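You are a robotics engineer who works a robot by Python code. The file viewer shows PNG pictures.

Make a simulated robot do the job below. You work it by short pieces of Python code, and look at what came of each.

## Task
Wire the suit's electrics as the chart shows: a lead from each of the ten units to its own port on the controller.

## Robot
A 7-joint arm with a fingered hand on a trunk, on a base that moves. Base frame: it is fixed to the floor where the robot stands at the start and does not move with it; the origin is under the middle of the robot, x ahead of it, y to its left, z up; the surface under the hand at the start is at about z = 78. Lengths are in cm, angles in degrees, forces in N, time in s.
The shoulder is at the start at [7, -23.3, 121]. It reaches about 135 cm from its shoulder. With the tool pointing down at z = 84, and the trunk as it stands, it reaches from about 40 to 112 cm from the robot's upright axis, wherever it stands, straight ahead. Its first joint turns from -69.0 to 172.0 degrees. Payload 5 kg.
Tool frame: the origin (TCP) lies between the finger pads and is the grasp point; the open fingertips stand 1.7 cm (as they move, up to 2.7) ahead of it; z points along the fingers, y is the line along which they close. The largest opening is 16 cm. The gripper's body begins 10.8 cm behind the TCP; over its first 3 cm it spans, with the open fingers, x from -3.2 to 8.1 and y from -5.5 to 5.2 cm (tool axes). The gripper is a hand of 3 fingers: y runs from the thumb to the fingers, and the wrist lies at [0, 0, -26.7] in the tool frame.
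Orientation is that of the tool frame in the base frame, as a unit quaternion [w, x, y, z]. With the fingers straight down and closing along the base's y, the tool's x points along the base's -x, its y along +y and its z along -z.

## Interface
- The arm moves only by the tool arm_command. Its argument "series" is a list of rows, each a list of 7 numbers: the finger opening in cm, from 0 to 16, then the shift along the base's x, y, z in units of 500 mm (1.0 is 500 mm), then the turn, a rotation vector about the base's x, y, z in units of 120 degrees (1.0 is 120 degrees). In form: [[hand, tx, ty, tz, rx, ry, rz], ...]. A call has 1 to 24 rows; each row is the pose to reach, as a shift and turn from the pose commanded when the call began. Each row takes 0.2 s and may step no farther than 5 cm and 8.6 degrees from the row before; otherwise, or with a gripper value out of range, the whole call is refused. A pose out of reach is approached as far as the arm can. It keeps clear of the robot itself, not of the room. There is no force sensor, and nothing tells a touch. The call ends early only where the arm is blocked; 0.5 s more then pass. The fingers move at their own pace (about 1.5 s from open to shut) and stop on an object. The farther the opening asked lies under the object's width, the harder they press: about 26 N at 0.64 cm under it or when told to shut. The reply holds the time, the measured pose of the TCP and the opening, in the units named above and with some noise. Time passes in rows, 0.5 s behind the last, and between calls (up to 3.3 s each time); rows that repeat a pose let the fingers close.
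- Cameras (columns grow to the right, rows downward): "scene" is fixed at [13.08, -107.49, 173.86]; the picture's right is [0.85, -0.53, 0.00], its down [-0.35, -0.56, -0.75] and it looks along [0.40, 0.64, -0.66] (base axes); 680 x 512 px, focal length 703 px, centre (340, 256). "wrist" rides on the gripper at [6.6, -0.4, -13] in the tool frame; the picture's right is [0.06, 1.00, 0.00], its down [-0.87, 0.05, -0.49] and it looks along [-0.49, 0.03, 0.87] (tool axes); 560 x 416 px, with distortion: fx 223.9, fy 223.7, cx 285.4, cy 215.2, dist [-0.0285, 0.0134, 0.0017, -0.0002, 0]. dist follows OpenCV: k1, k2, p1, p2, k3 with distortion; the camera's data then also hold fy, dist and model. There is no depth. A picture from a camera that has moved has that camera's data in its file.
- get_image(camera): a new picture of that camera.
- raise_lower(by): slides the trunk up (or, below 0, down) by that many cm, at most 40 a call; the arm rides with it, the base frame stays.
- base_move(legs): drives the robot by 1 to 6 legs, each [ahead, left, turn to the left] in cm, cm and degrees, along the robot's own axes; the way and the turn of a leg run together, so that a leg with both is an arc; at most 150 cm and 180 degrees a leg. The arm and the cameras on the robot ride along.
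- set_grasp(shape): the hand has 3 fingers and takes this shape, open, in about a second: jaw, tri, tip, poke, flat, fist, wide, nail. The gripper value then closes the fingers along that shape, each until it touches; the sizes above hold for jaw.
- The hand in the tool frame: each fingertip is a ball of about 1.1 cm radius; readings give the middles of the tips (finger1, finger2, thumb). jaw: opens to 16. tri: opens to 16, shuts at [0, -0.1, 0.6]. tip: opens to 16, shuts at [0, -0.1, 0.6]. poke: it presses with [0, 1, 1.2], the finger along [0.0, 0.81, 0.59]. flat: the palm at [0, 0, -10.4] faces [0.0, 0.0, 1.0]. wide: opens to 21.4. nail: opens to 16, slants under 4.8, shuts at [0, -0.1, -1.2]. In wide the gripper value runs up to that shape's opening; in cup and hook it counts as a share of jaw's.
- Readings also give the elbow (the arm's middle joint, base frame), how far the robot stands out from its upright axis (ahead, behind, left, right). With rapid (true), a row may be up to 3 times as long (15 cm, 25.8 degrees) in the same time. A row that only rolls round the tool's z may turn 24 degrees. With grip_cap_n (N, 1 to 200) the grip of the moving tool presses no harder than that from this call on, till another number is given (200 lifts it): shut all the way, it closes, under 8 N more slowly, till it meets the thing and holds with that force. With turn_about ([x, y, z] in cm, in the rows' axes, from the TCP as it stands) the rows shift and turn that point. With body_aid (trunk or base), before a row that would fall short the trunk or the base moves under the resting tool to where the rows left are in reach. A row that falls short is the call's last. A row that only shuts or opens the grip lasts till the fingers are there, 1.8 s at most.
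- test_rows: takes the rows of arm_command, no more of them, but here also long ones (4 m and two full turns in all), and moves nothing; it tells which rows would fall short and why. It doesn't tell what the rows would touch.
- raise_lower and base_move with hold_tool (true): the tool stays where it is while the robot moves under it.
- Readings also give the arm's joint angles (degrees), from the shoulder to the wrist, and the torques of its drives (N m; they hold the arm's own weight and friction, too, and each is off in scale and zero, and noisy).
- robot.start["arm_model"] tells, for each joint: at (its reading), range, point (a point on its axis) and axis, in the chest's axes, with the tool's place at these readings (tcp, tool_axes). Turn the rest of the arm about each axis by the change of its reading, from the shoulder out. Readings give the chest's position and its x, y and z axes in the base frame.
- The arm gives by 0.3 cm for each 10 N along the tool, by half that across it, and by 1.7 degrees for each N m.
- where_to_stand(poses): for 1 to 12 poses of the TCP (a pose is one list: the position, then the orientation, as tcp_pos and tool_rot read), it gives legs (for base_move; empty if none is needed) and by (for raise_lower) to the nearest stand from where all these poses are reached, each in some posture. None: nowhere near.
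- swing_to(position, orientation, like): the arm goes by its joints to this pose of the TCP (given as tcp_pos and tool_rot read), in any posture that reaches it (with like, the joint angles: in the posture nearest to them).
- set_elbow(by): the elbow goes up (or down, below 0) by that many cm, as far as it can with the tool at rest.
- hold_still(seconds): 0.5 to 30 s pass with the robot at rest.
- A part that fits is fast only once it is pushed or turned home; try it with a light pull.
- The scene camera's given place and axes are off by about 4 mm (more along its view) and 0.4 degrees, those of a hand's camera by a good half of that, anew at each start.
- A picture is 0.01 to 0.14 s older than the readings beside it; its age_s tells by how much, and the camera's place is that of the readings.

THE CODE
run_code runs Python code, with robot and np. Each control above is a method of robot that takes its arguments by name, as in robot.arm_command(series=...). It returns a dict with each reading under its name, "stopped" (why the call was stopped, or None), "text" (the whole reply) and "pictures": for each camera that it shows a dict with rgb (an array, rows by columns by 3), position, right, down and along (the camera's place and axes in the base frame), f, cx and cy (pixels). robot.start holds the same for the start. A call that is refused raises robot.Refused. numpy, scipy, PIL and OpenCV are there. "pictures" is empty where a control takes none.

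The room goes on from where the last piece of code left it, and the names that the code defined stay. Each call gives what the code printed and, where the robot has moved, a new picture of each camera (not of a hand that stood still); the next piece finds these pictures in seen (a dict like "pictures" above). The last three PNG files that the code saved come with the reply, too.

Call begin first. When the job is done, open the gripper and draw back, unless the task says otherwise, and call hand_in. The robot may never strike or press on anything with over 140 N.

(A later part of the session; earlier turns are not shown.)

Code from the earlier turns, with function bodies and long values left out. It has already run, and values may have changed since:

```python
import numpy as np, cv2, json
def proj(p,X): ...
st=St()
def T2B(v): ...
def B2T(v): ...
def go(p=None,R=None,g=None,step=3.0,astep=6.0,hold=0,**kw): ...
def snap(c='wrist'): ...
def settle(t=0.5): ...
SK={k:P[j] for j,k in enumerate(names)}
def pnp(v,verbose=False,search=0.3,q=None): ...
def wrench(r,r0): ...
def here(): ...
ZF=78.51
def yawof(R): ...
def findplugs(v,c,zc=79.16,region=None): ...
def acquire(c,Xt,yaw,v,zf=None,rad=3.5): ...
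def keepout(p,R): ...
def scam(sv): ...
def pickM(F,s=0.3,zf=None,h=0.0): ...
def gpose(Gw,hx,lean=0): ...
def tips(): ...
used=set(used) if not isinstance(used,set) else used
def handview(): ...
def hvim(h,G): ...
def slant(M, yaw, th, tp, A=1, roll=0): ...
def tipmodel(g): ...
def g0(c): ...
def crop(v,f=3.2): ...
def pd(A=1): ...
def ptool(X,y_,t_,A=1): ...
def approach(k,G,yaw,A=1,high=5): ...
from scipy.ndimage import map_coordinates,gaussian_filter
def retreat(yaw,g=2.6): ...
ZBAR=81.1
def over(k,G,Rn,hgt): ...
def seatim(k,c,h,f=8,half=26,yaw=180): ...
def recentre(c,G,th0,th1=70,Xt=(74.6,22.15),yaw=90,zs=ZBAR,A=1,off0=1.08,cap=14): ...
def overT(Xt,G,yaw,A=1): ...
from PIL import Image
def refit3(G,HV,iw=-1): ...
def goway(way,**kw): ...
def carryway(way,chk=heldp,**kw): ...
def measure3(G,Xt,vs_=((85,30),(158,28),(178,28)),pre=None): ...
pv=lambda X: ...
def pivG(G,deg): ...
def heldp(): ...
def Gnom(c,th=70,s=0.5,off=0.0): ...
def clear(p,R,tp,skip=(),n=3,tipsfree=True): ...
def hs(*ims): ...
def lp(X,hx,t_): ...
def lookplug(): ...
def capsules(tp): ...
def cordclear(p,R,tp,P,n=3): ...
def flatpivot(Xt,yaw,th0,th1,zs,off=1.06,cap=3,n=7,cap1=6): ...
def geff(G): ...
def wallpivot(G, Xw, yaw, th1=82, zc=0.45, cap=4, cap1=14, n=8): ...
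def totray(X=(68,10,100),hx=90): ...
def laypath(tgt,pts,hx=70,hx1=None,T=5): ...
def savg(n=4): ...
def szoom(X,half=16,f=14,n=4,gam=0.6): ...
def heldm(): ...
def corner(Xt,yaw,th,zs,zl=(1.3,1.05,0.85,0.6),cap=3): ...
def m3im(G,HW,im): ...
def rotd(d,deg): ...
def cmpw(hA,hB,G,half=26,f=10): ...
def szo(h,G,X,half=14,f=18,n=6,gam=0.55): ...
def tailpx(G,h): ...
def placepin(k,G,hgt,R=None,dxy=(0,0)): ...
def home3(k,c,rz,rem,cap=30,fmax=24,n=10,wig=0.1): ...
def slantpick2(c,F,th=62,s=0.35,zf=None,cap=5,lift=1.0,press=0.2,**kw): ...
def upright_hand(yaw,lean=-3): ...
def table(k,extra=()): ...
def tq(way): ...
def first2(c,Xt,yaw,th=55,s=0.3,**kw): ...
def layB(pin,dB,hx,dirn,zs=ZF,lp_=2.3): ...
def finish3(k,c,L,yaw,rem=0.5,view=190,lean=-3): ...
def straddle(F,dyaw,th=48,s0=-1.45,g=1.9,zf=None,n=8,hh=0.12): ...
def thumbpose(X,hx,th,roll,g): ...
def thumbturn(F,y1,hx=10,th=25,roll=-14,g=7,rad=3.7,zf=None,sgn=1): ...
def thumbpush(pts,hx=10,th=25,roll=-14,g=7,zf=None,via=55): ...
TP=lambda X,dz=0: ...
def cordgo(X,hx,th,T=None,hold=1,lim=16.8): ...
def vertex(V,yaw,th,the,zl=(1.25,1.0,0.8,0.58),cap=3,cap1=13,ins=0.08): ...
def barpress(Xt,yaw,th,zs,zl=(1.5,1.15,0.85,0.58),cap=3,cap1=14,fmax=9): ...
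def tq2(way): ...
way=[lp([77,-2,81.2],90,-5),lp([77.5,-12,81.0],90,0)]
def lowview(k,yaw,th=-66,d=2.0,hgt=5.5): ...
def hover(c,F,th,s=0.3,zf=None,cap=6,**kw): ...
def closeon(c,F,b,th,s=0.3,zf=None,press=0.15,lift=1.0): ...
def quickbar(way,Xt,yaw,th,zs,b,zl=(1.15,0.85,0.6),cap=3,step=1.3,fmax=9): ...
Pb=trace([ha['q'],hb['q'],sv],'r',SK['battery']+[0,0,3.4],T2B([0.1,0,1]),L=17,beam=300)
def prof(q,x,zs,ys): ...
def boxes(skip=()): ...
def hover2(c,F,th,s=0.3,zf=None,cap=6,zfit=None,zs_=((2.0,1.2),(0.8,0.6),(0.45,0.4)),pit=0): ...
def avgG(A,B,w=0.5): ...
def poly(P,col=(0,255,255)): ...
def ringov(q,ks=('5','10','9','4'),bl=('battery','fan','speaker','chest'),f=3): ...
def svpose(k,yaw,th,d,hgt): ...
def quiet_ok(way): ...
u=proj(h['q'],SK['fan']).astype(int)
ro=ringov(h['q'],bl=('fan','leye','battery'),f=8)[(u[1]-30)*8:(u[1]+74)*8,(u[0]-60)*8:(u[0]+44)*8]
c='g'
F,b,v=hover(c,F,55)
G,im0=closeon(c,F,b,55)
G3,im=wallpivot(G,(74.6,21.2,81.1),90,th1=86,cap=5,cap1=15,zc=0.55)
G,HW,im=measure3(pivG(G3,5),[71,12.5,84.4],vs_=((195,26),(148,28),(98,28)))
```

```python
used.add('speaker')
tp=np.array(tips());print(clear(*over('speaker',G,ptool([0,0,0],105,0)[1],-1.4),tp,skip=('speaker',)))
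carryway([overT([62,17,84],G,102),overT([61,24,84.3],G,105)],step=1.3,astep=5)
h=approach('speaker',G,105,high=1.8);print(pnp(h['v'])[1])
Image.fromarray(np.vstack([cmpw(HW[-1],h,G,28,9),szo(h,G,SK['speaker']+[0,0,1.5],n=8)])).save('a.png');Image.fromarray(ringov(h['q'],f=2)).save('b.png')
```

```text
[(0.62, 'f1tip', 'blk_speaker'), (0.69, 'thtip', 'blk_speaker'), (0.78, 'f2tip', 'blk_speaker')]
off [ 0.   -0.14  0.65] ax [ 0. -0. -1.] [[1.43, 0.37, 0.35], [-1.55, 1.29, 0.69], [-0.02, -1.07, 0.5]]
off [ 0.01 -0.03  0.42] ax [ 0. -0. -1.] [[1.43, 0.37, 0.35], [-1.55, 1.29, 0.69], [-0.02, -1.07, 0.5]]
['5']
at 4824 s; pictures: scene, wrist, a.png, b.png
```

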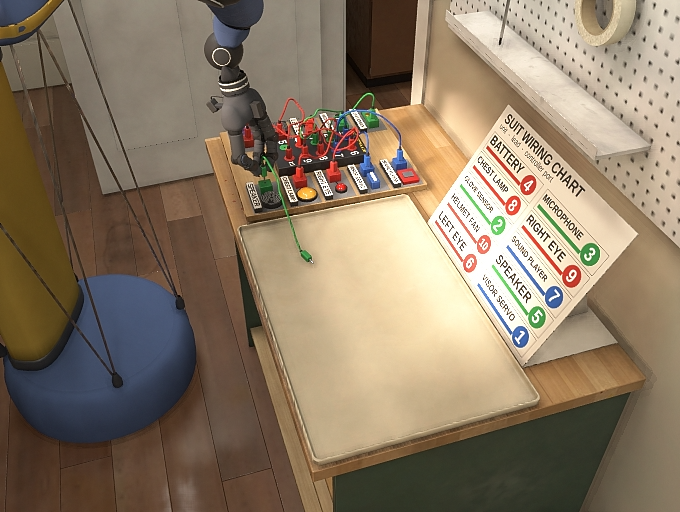

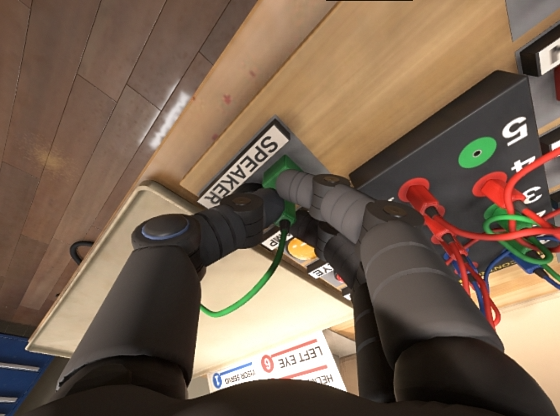

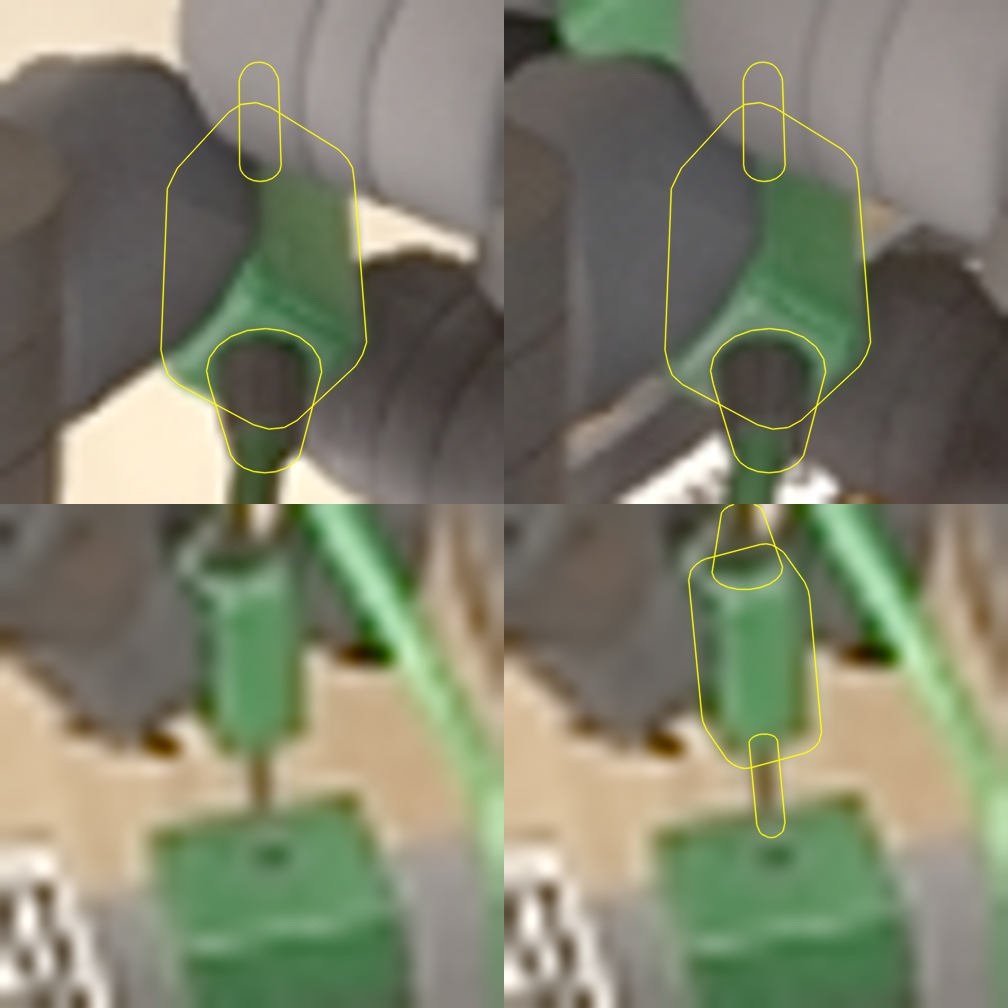

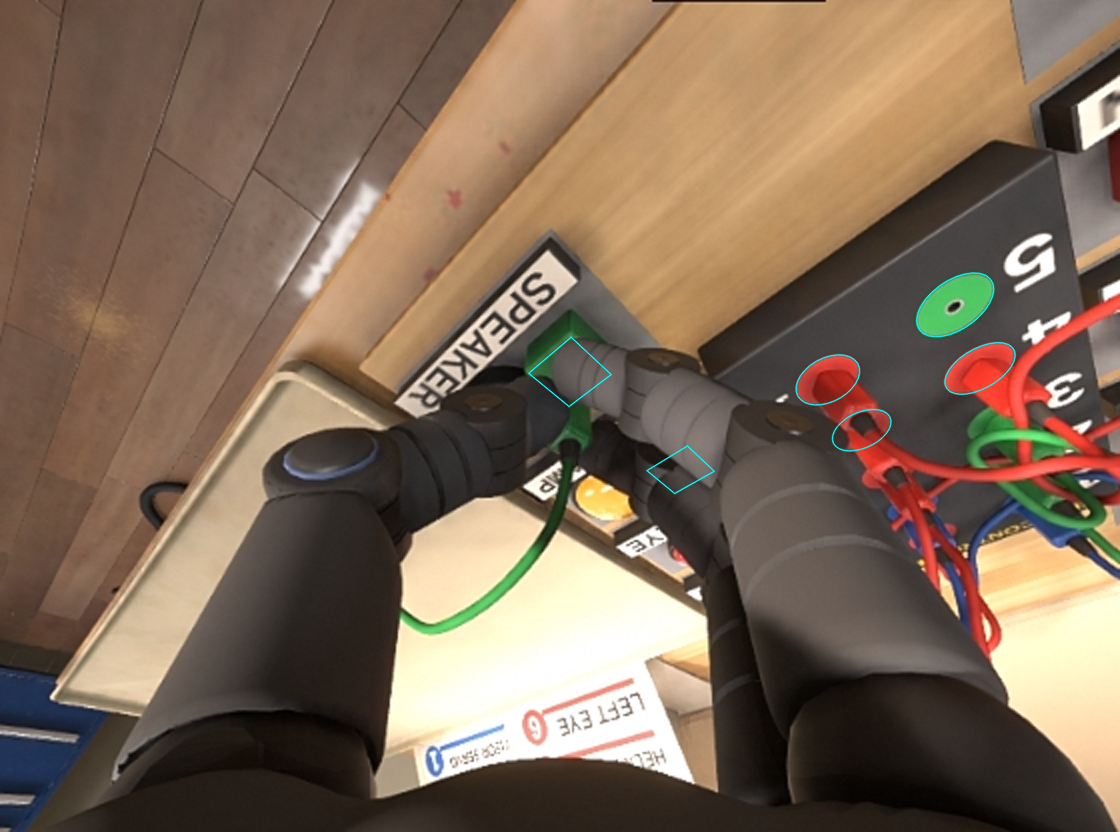

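```python
L,z0=push2('speaker',G,0.85,fmax=8,step=0.2)
Image.fromarray(np.vstack([cmpw(h,L[-1],G,28,9),szo(L[-1],G,SK['speaker']+[0,0,1.5],n=6)])).save('a.png')
```

```text
cmd 0.15 depth 0.13 xy [ 0.05 -0.  ] F [1.4 0.8 0.2] pd 2.87
cmd 0.35 depth 0.32 xy [ 0.09 -0.04] F [2.1 0.2 0.5] pd 2.87
cmd 0.55 depth 0.43 xy [ 0.07 -0.04] F [0.9 1.6 1.4] pd 2.87
cmd 0.75 depth 0.60 xy [ 0.06 -0.04] F [-0.   1.   5.3] pd 2.75
cmd 0.95 depth 0.80 xy [ 0.11 -0.06] F [0.5 0.4 2.8] pd 2.75
at 4831 s; pictures: scene, wrist, a.png
```

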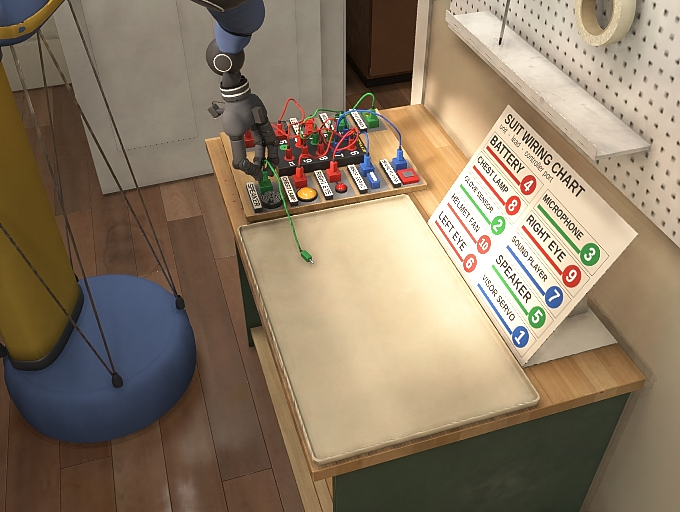

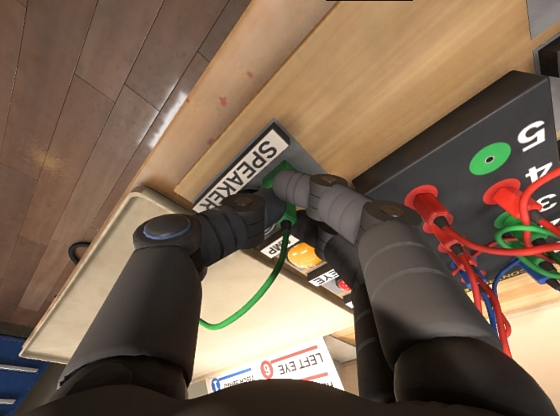

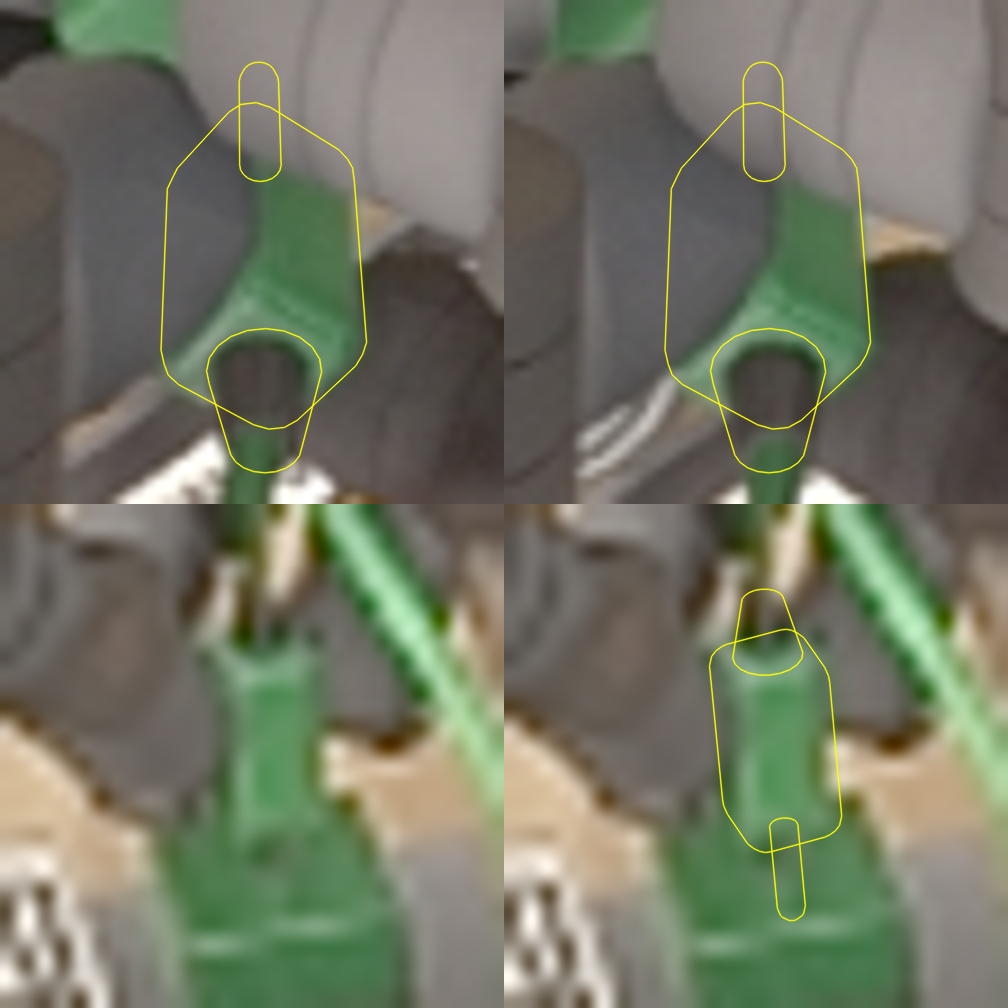

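```python
rz=L[0]['v']['read'];upright_hand(105,-3);print(wrench(settle(),rz).round(1),tips())
h,im=home3('speaker',c,rz,0.7);Image.fromarray(im).save('b.png')
retreat(115,g=g0(c)+1.3);go(st.p+[0,0,2])
way=[svpose('speaker',160,-42,3,7.5)];print(quiet_ok(way));goway(way,g=3,hold=1);h=handview()
im=seatim('speaker',c,h);u=proj(h['q'],SK['speaker']).astype(int);ro=ringov(h['q'],f=8)[(u[1]-30)*8:(u[1]+74)*8,(u[0]-60)*8:(u[0]+44)*8]
Image.fromarray(np.hstack([im,ro])).save('a.png')
```

```text
lean -9 -> -3
[1.8 0.7 1.8] [[1.5, 0.6, 0.54], [-1.55, 1.29, 0.69], [-0.06, -1.2, 0.43]]
[[1.5, 0.26, 0.42], [-1.55, 1.29, 0.69], [-0.07, -1.05, 0.48]] 2.78 grip F [ 1. -1.  3.]
0.3/0.21/5N(2,0)pd2.72 0.6/0.33/9N(1,-1)pd2.72 0.9/0.80/5N(1,0)pd2.72 1.2/0.78/14N(-0,-1)pd2.72 1.5/0.91/18N(-1,-5)pd2.72 1.8/1.06/21N(-3,-5)pd2.64 2.1/1.22/26N(-2,-5)pd2.64
False
would fall short: row 1 (row 1: joint 3, 5 at its end (1 is at the shoulder); short by 0.3 cm and 4.0 degrees; another posture of the arm reaches the last pose; with body_aid the robot looks for a place from which the rows are in reach)
fingertips at the last pose, as now bent (base frame): [[63.3, 14.4, 87.6], [65.7, 14.2, 89.4], [63.3, 10.1, 89.8]]
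Traceback (most recent call last):
  File "code581", line 4, in <module>
    way=[svpose('speaker',160,-42,3,7.5)];print(quiet_ok(way));goway(way,g=3,hold=1);h=handview()
                                                               ~~~~~^^^^^^^^^^^^^^^^
  File "code306", line 3, in goway
    assert testpath(way)
           ~~~~~~~~^^^^^
AssertionError
at 4856 s; pictures: scene, wrist, b.png
```

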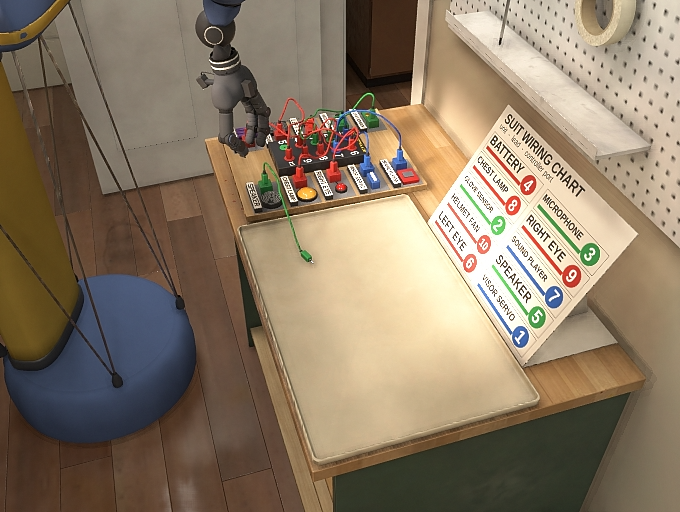

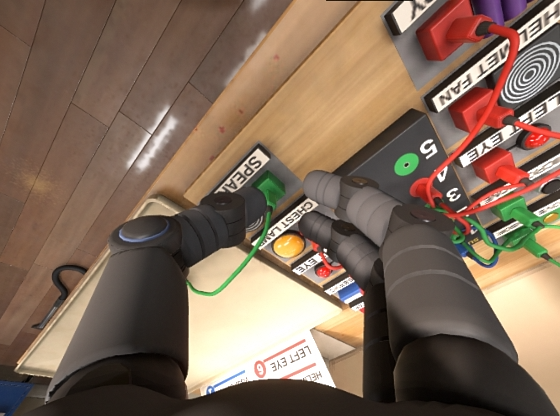

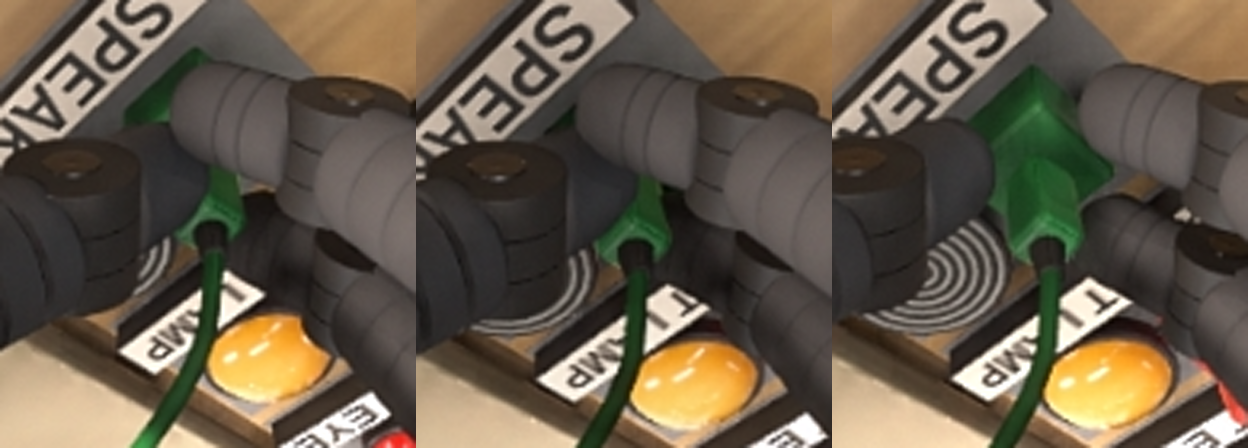

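```python
for yw,th in ((105,-35),(120,-38),(140,-36),(200,-42),(230,-42)):
    p,R=svpose('speaker',yw,th,3,7.5);print(yw,th,quiet_ok([(p,R)]),clear(p,R,tipmodel(3),n=1),cordclear(p,R,tipmodel(3),Pb,1))
way=[svpose('speaker',120,-38,3,7.5)]
if not quiet_ok(way): way=[svpose('speaker',120,-30,3,7.5)]
goway(way,g=3,hold=1);h=handview()
im=seatim('speaker',c,h);u=proj(h['q'],SK['speaker']).astype(int);ro=ringov(h['q'],f=8)[(u[1]-30)*8:(u[1]+74)*8,(u[0]-60)*8:(u[0]+44)*8]
Image.fromarray(np.hstack([im,ro])).save('a.png')
```

```text
105 -35 True [(4.07, 'f2tip', 'rel_speaker')] [(6.54, 'f1prox', 11, 4.8)]
120 -38 True [(4.1, 'f2tip', 'rel_speaker')] [(7.58, 'f1prox', 5, 3.6)]
140 -36 True [(4.07, 'f2tip', 'rel_speaker')] [(10.15, 'f2prox', 5, 5.5)]
200 -42 True [(4.04, 'f2tip', 'rel_speaker')] [(16.32, 'f2tip', 17, 4.1)]
230 -42 True [(4.02, 'f1tip', 'plug_speaker')] [(17.77, 'f2tip', 17, 4.1)]
gap -0.12 roll 9 n [66] mad 0.28 sc 29
at 4859 s; pictures: scene, wrist, a.png
```

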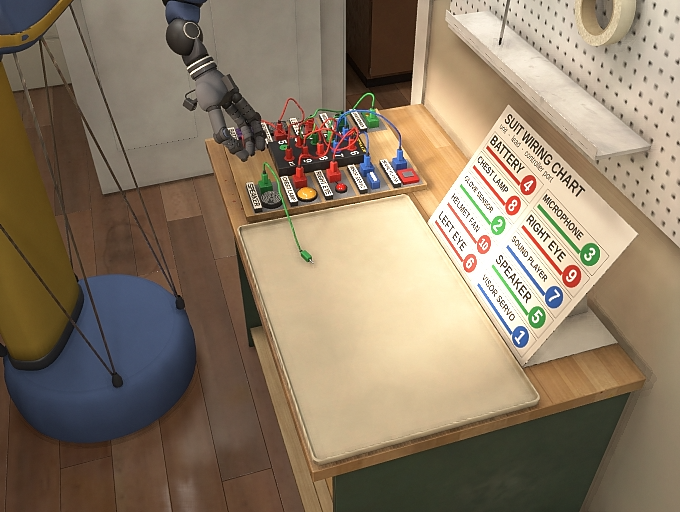

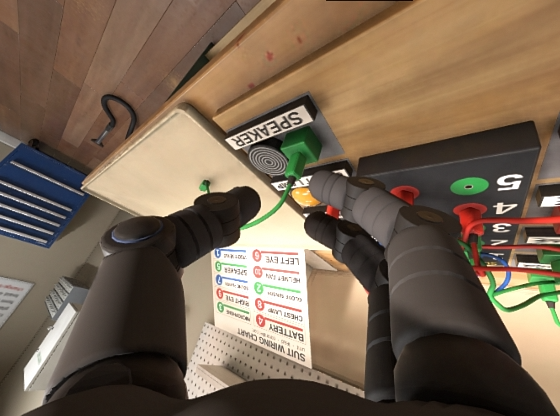

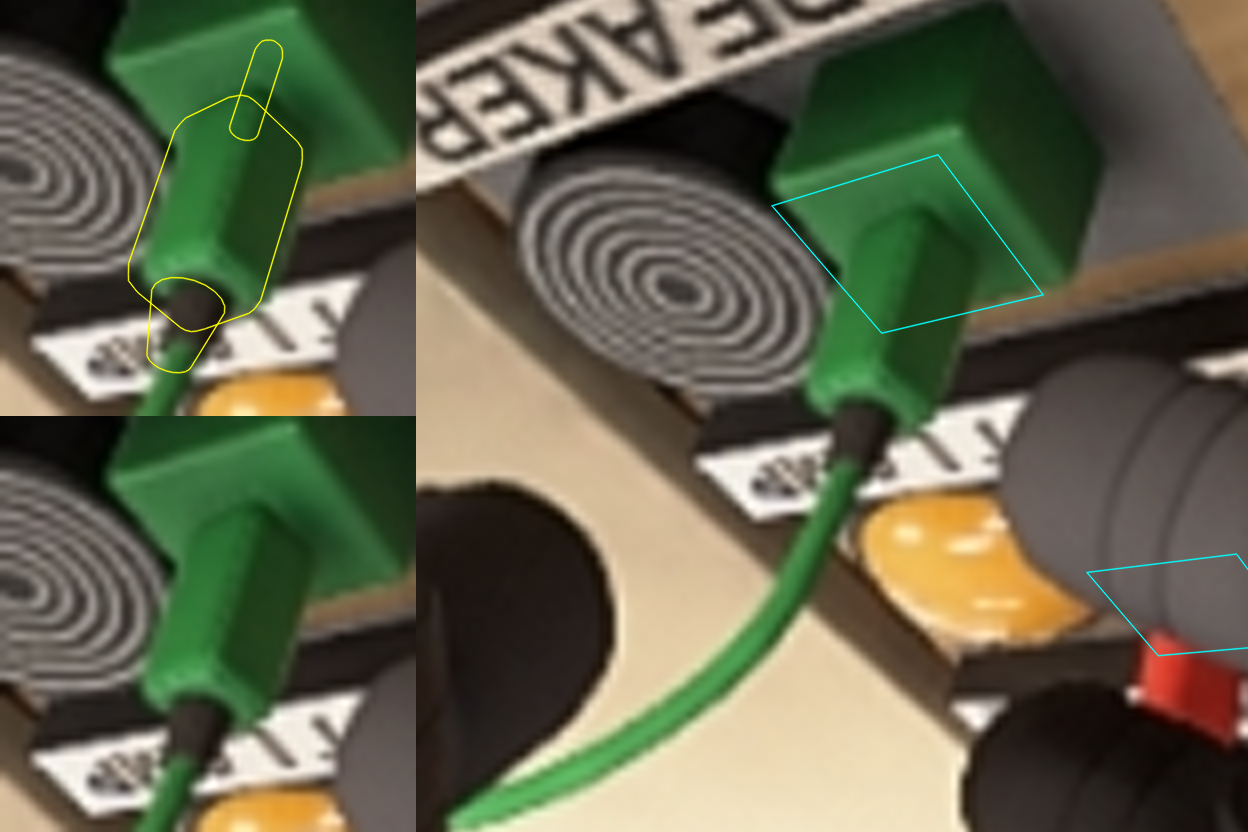

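```python
goway([(st.p+[0,0,6],st.R),gpose(T2B([60,26,99]),150),gpose(T2B([64,14,96]),200),gpose(T2B([65,10,91]),245)],g=2.2);go(hold=1);v=here()
cand=findplugs(v,'g',ZF+0.6,(65,6,7));print([(np.round(a,1),round(b)) for a,b in cand])
F=acquire(c,cand[0][0],280,v);yw=yawof(F['R'])%360
tp=tipmodel(1.6);M=pickM(F,0.3)
for th in (42,46,50,55):
    way=[slant(M+[0,0,8],260,20,tp),slant(M+[0,0,4],yw,th,tp),slant(M,yw,th,tp)];print(th,quiet_ok(way),clear(*way[-1],tp),keepout(*way[-1]))
```

```text
[(array([65.1,  5.3]), 109)]
c [65.099  5.222 79.151] yaw -70.3 pitch -0.6 roll -2.0 n [104] mad 0.07
42 True [(0.71, 'thj', 'tray'), (0.86, 'thmid', 'tray'), (1.61, 'f2j', 'tray')] None
46 True [(0.59, 'thj', 'tray'), (0.74, 'thmid', 'tray'), (1.55, 'f2j', 'tray')] None
50 True [(0.47, 'thj', 'tray'), (0.62, 'thmid', 'tray'), (1.47, 'f2j', 'tray')] None
55 False [(0.31, 'thj', 'tray'), (0.46, 'thmid', 'tray'), (1.37, 'f2j', 'tray')] None
at 4868 s; pictures: scene, wrist
```

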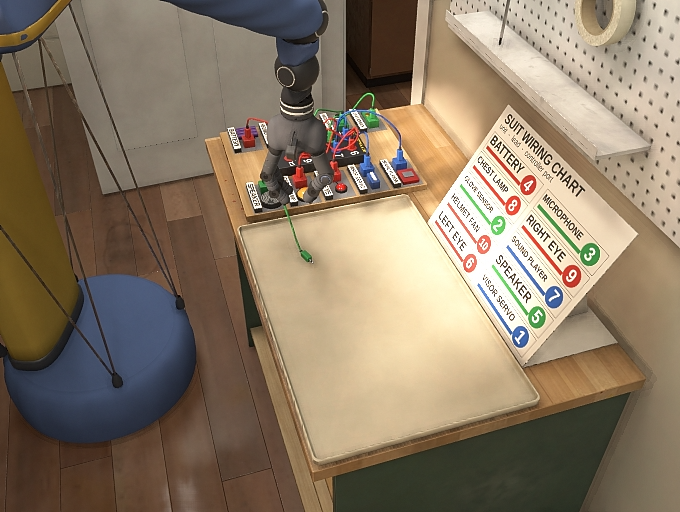

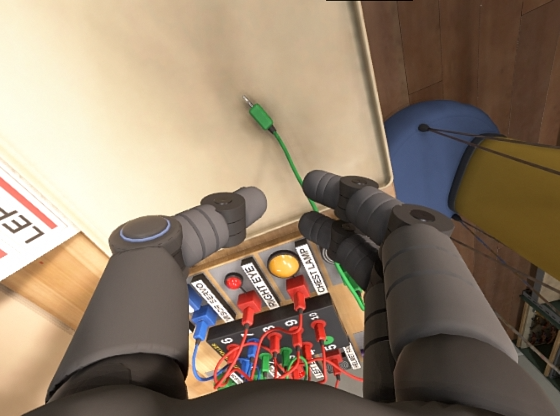

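```python
goway([slant(M+[0,0,9],262,20,tp),slant(M+[0,0,4],yw,47,tp)],g=1.6)
F,b,v=hover(c,F,47);Image.fromarray(crop(v)).save('a.png');print(st.last['joints'] if 'joints' in st.last else list(st.last.keys()))
print(quiet_ok([ptool([69,11,82.4],280,46),ptool([74.4,18.5,83.1],270,45),ptool([74.6,22.25,81.6],268,45)]))
```

```text
c [65.129  5.39  79.146] yaw -70.5 pitch 0.1 roll 0.5 n [93] mad 0.04
bias [ 0.09 -0.08  0.05] lat 0.02 along 0.24 up 2.03 rot [ 0.2 -0.1 -0.2] [[1.46, 1.95, 0.7], [-1.5, 1.86, 0.58], [0.0, -2.0, 0.47]]
c [65.129  5.352 79.142] yaw -70.4 pitch 0.1 roll 0.3 n [94] mad 0.04
bias [ 0.03 -0.15  0.04] lat -0.08 along 0.01 up 0.84 rot [ 0.2  0.1 -0.1] [[1.46, 1.95, 0.7], [-1.5, 1.86, 0.58], [0.0, -2.0, 0.47]]
c [65.077  5.39  79.134] yaw -70.1 pitch -0.6 roll 0.8 n [102] mad 0.09
bias [ 0.03 -0.18 -0.02] lat 0.03 along 0.08 up 0.43 rot [ 0.2  0.1 -0.1] [[1.46, 1.95, 0.7], [-1.5, 1.86, 0.58], [0.0, -2.0, 0.47]]
['stopped', 'text', 'time', 'tcp_pos', 'tool_rot', 'grip_width', 'shape', 'fingertips', 'joint angles', 'joint torques', 'elbow', 'trunk travel left (down, up)', 'robot x, y, heading', 'stands out', 'chest position', 'chest axes', 'pictures']
True
at 4876 s; pictures: scene, wrist, a.png
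```

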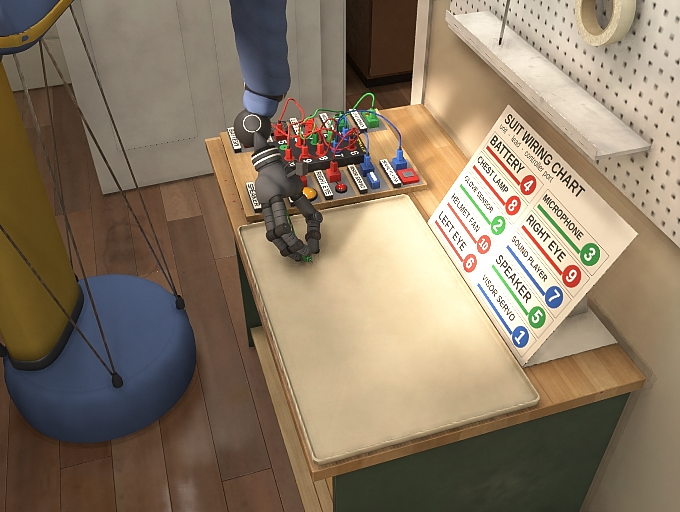

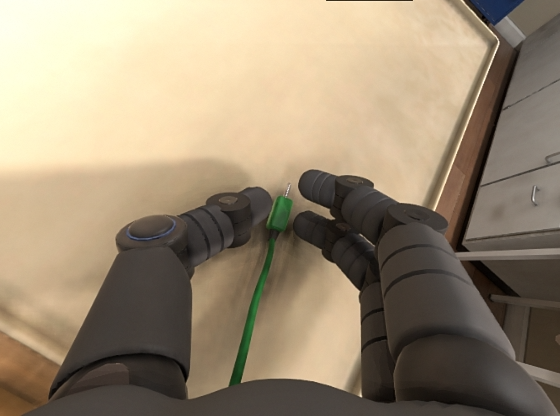

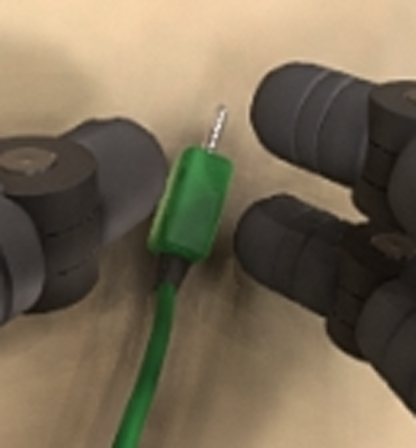

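```python
G,im0=closeon(c,F,b,47);Image.fromarray(im0).save('b.png');assert pd()>3.0
im=quickbar([ptool([69.5,10,81.2],281,47),ptool([73.5,15,82.3],273,46),ptool([74.6,19,83.1],269,44)],[74.6,22.25],268,43,ZBAR,b,zl=(1.15,0.85,0.6,0.48));Image.fromarray(im).save('a.png')
```

```text
F [0.3 1.6 9.1] h [2.85 1.2  1.22] [[1.51, 1.06, 0.51], [-1.49, 1.67, 0.55], [0.02, -1.14, 0.29]] 3.20
[[1.45, 1.22, 0.66], [-1.48, 1.37, 0.65], [-0.03, -1.37, 0.47]] 3.11 th_eff 48 yaw -2 s 0.42 off -0.38
[[1.52, 0.96, 0.51], [-1.56, 1.53, 0.63], [-0.01, -1.3, 0.41]] 3.23
0.85 [-1.1 -2.5  0.1] [[1.52, 0.96, 0.51], [-1.51, 1.53, 0.64], [0.06, -1.25, 0.55]] 3.19
0.6 [-1.2  0.8  2.3] [[1.52, 0.96, 0.51], [-1.51, 1.53, 0.64], [0.06, -1.25, 0.55]] 3.19
0.48 [ 0.8 -1.9  1.5] [[1.52, 0.96, 0.51], [-1.55, 1.56, 0.76], [0.06, -1.25, 0.55]] 3.25
tips h [2.37 0.62 0.71] [74.49 22.22 81.77]
at 4892 s; pictures: scene, wrist, b.png, a.png
```

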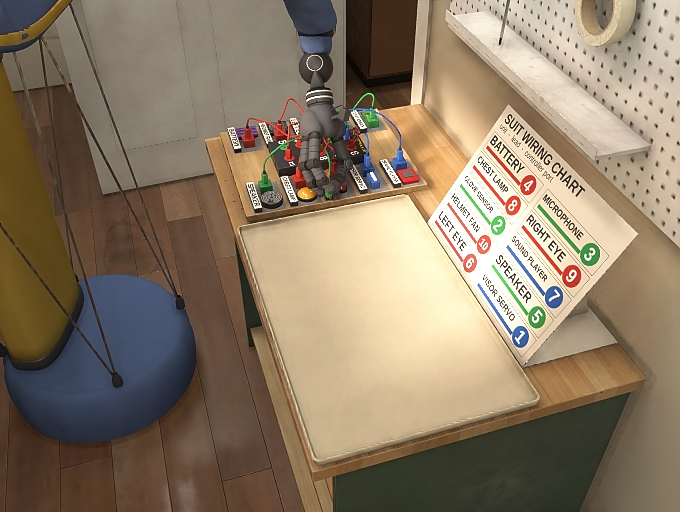

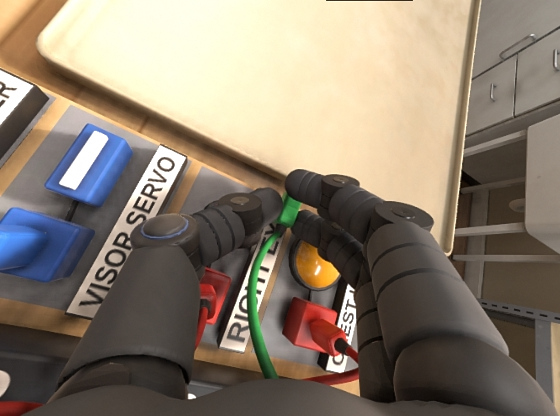

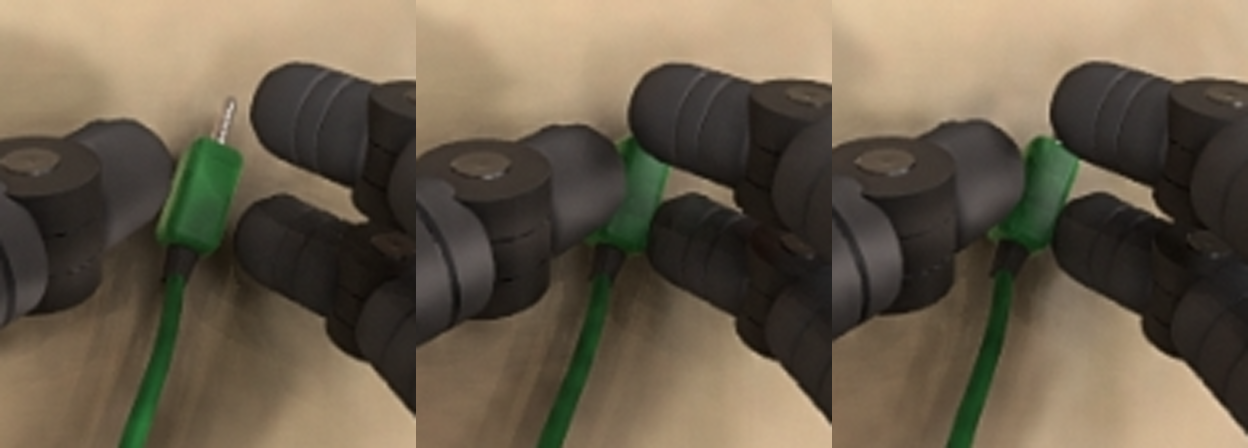

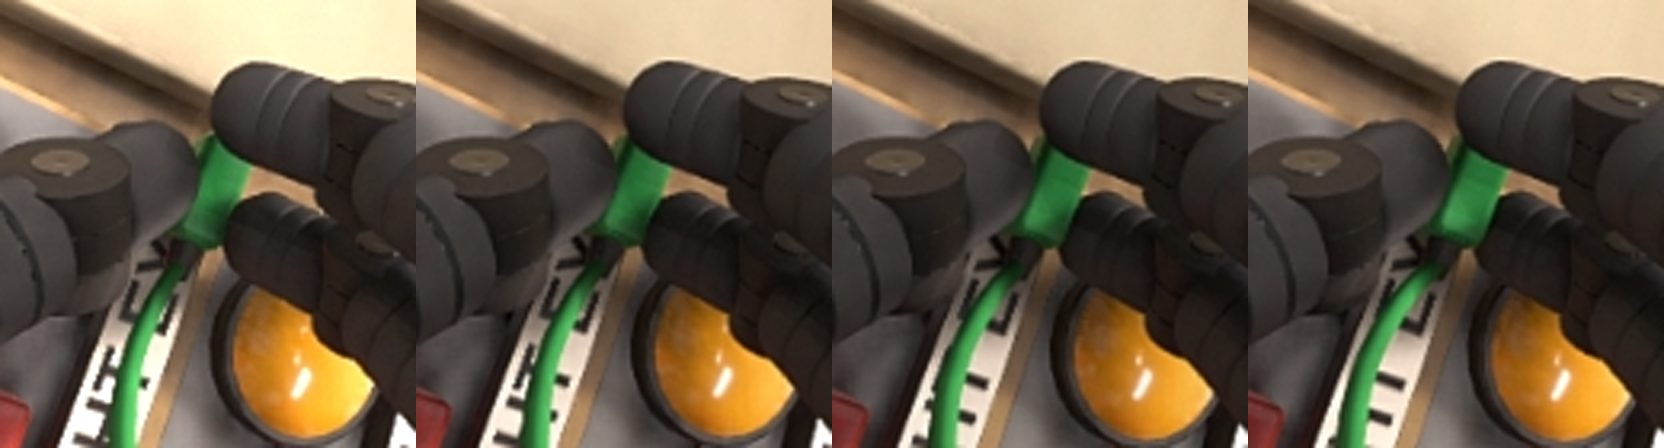

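```python
go(st.p+[0,0,0.03],hold=5,grip_cap_n=13);go(st.p+T2B([0,-1.5,2.6]),step=0.7);print(tips(),'%.2f'%pd())
G=Gnom(c,44,0.42,0.03)
carryway([ptool([70,16,86],250,15),ptool([63,13,86],215,0)],step=1.3,astep=5);ha=handview()
carryway([ptool([58,13,85.5],180,0)],step=1.3,astep=5);h=handview();sv=scam(snap('scene'))
def profx(q,ys,zs,xs):
    g=cv2.cvtColor(q['rgb'],cv2.COLOR_RGB2GRAY).astype(float);out=[]
    for z in zs:
        P=np.array([[T2B([x,y,z]) for x in xs] for y in ys]);u=proj(q,P.reshape(-1,3));out.append(map_coordinates(g,[u[:,1],u[:,0]],order=1).reshape(len(ys),-1).mean(0))
    return np.array(out)
xs=np.arange(52,56,0.05)
for nm,q in (('ha',ha['q']),('h',h['q']),('sv',sv)):
    pr_=profx(q,np.arange(10,15,0.5),[79.63],xs)[0];print(nm,B2T(q['position']).round(1),'outer edge',xs[np.argmax(np.diff(pr_))].round(2),pr_[::3].round(0))
Image.fromarray(hvim(h,G)).save('a.png');print(tips())
```

```text
[[1.51, 0.63, 0.38], [-1.56, 1.57, 0.73], [-0.02, -1.08, 0.45]] 3.08
ha [60.4  5.2 99.3] outer edge 53.2 [ 78.  77.  76.  76.  75.  75.  73.  70. 109. 227. 187. 127. 105. 111. 131. 159. 189. 199. 200. 201. 202. 203. 206. 208. 210. 211. 212.]
h [51.5  8.1 98.7] outer edge 53.15 [ 99.  95.  93.  95. 112. 121. 125. 122. 157. 182. 147. 106. 123. 149. 155. 156. 157. 156. 155. 155. 158. 160. 162. 163. 162. 162. 161.]
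sv [  41.7 -100.1  174.1] outer edge 53.15 [ 47.  76.  86.  99. 118. 114. 104. 107. 140. 165. 138. 105. 126. 148. 152. 155. 158. 160. 160. 160. 158. 158. 158. 159. 160. 161. 161.]
[[1.51, 0.63, 0.38], [-1.56, 1.57, 0.73], [0.06, -1.05, 0.41]]
at 4902 s; pictures: scene, wrist, a.png
```

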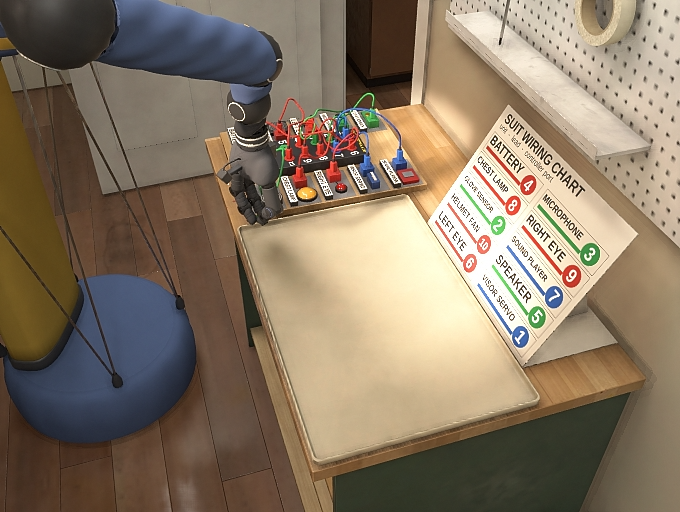

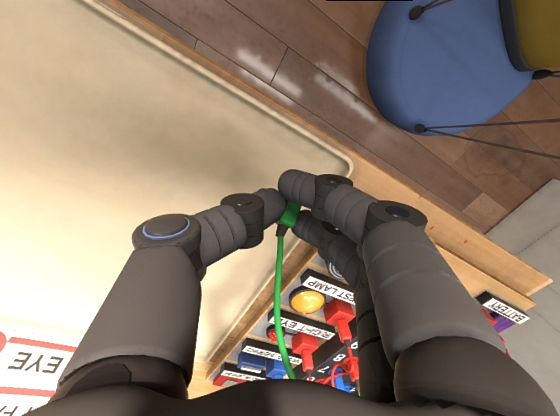

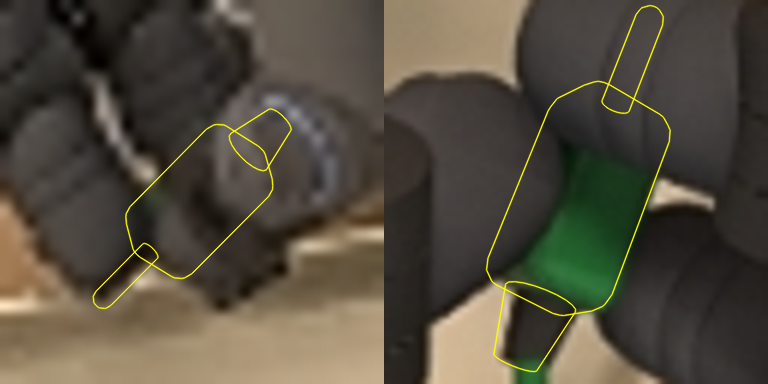

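```python
G3,im=wallpivot(G,(53.65,12.5,79.65),180,th1=88,cap=5,cap1=15,zc=0.5);Image.fromarray(im).save('a.png');print(geff(G3))
```

```text
[(0.37, 'f1tip', 'rimN'), (1.64, 'f2tip', 'rimN'), (1.64, 'thtip', 'rimN')] [(1.13, 'f2tip', 'rimN'), (1.13, 'thtip', 'rimN'), (1.42, 'f1tip', 'rimN')]
[-0.3 -0.5  4.3] [[1.51, 0.78, 0.46], [-1.49, 1.56, 0.66], [0.01, -1.25, 0.48]] 3.19
[[1.55, 0.65, 0.45], [-1.49, 1.58, 0.73], [0.11, -0.99, 0.39]] 3.05
th_eff 88 yaw -0 s 0.41 off -0.14
at 4910 s; pictures: scene, wrist, a.png
```

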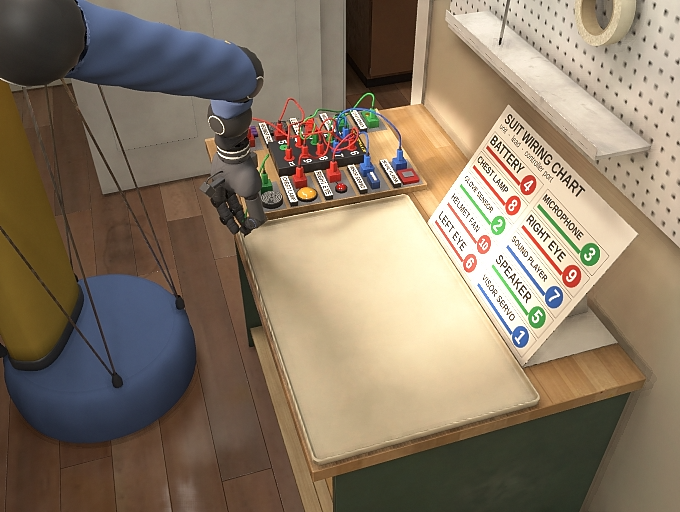

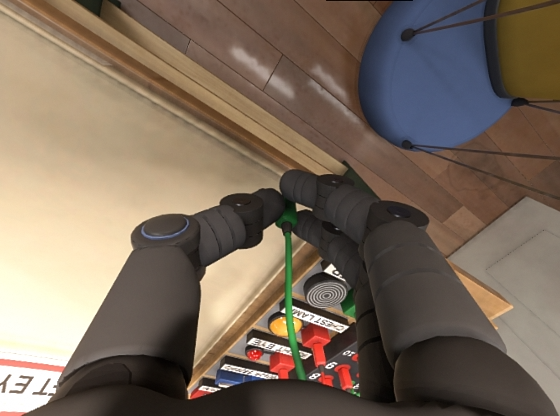

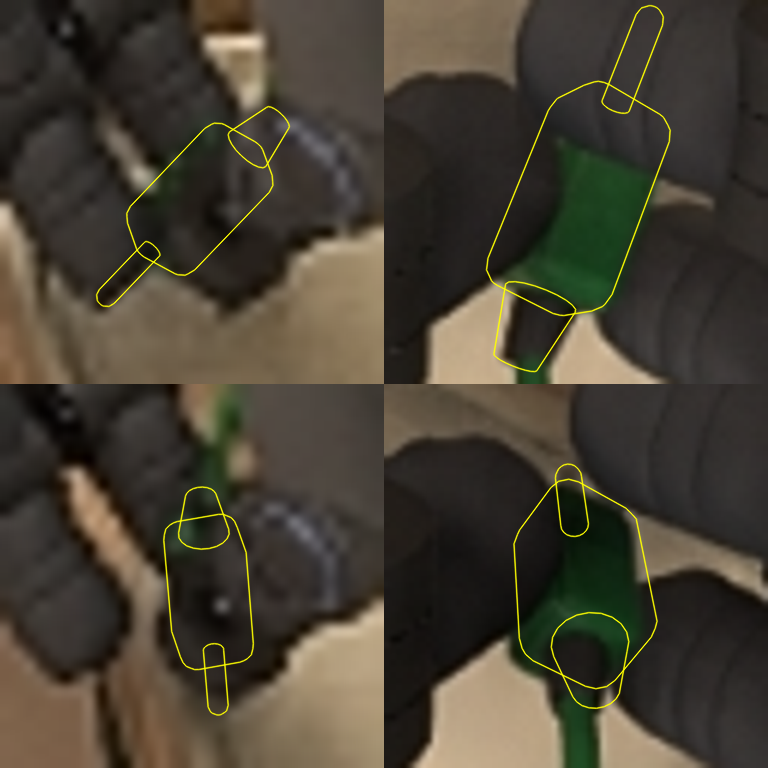

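```python
carryway([ptool([56,15,91],180,0),ptool([56.5,23,101],180,0),ptool([58,33,102],175,0)],step=1.4,astep=5)
G,HW,im=measure3(pivG(G3,7),[63,40,97],vs_=((100,28),(150,28),(195,26)));print(geff(G));Image.fromarray(m3im(G,HW,im)).save('a.png')
```

```text
[[1.5, 0.6, 0.46], [-1.51, 1.68, 0.79], [0.07, -1.08, 0.56]]
[[1.5, 0.6, 0.46], [-1.51, 1.68, 0.79], [0.03, -1.05, 0.37]]
[[1.5, 0.6, 0.46], [-1.51, 1.68, 0.79], [0.03, -1.05, 0.37]]
c [-0.9   0.21  1.1 ] ax [ 0.25 -0.01  0.97] phi 14 x [ 0.49 -0.86 -0.13] tip [-0.27  0.18  3.52] n [67, 42, 39, 20] mad 0.13
c [-0.9   0.21  1.11] ax [ 0.25 -0.01  0.97] phi 15 x [ 0.48 -0.86 -0.14] tip [-0.27  0.18  3.53] n [67, 41, 39, 20] mad 0.12
pin offsets [(np.float64(-0.1), 59), (np.float64(0.01), 35), (np.float64(-0.02), 47)]
pinfix c [-0.87  0.17  1.1 ] ax [ 0.26 -0.02  0.97] phi 15 x [ 0.48 -0.86 -0.14] tip [-0.22  0.13  3.51] n [67, 41, 39, 20] mad 0.12
th_eff 78 yaw -1 s 0.47 off -0.29
at 4930 s; pictures: scene, wrist, a.png
```

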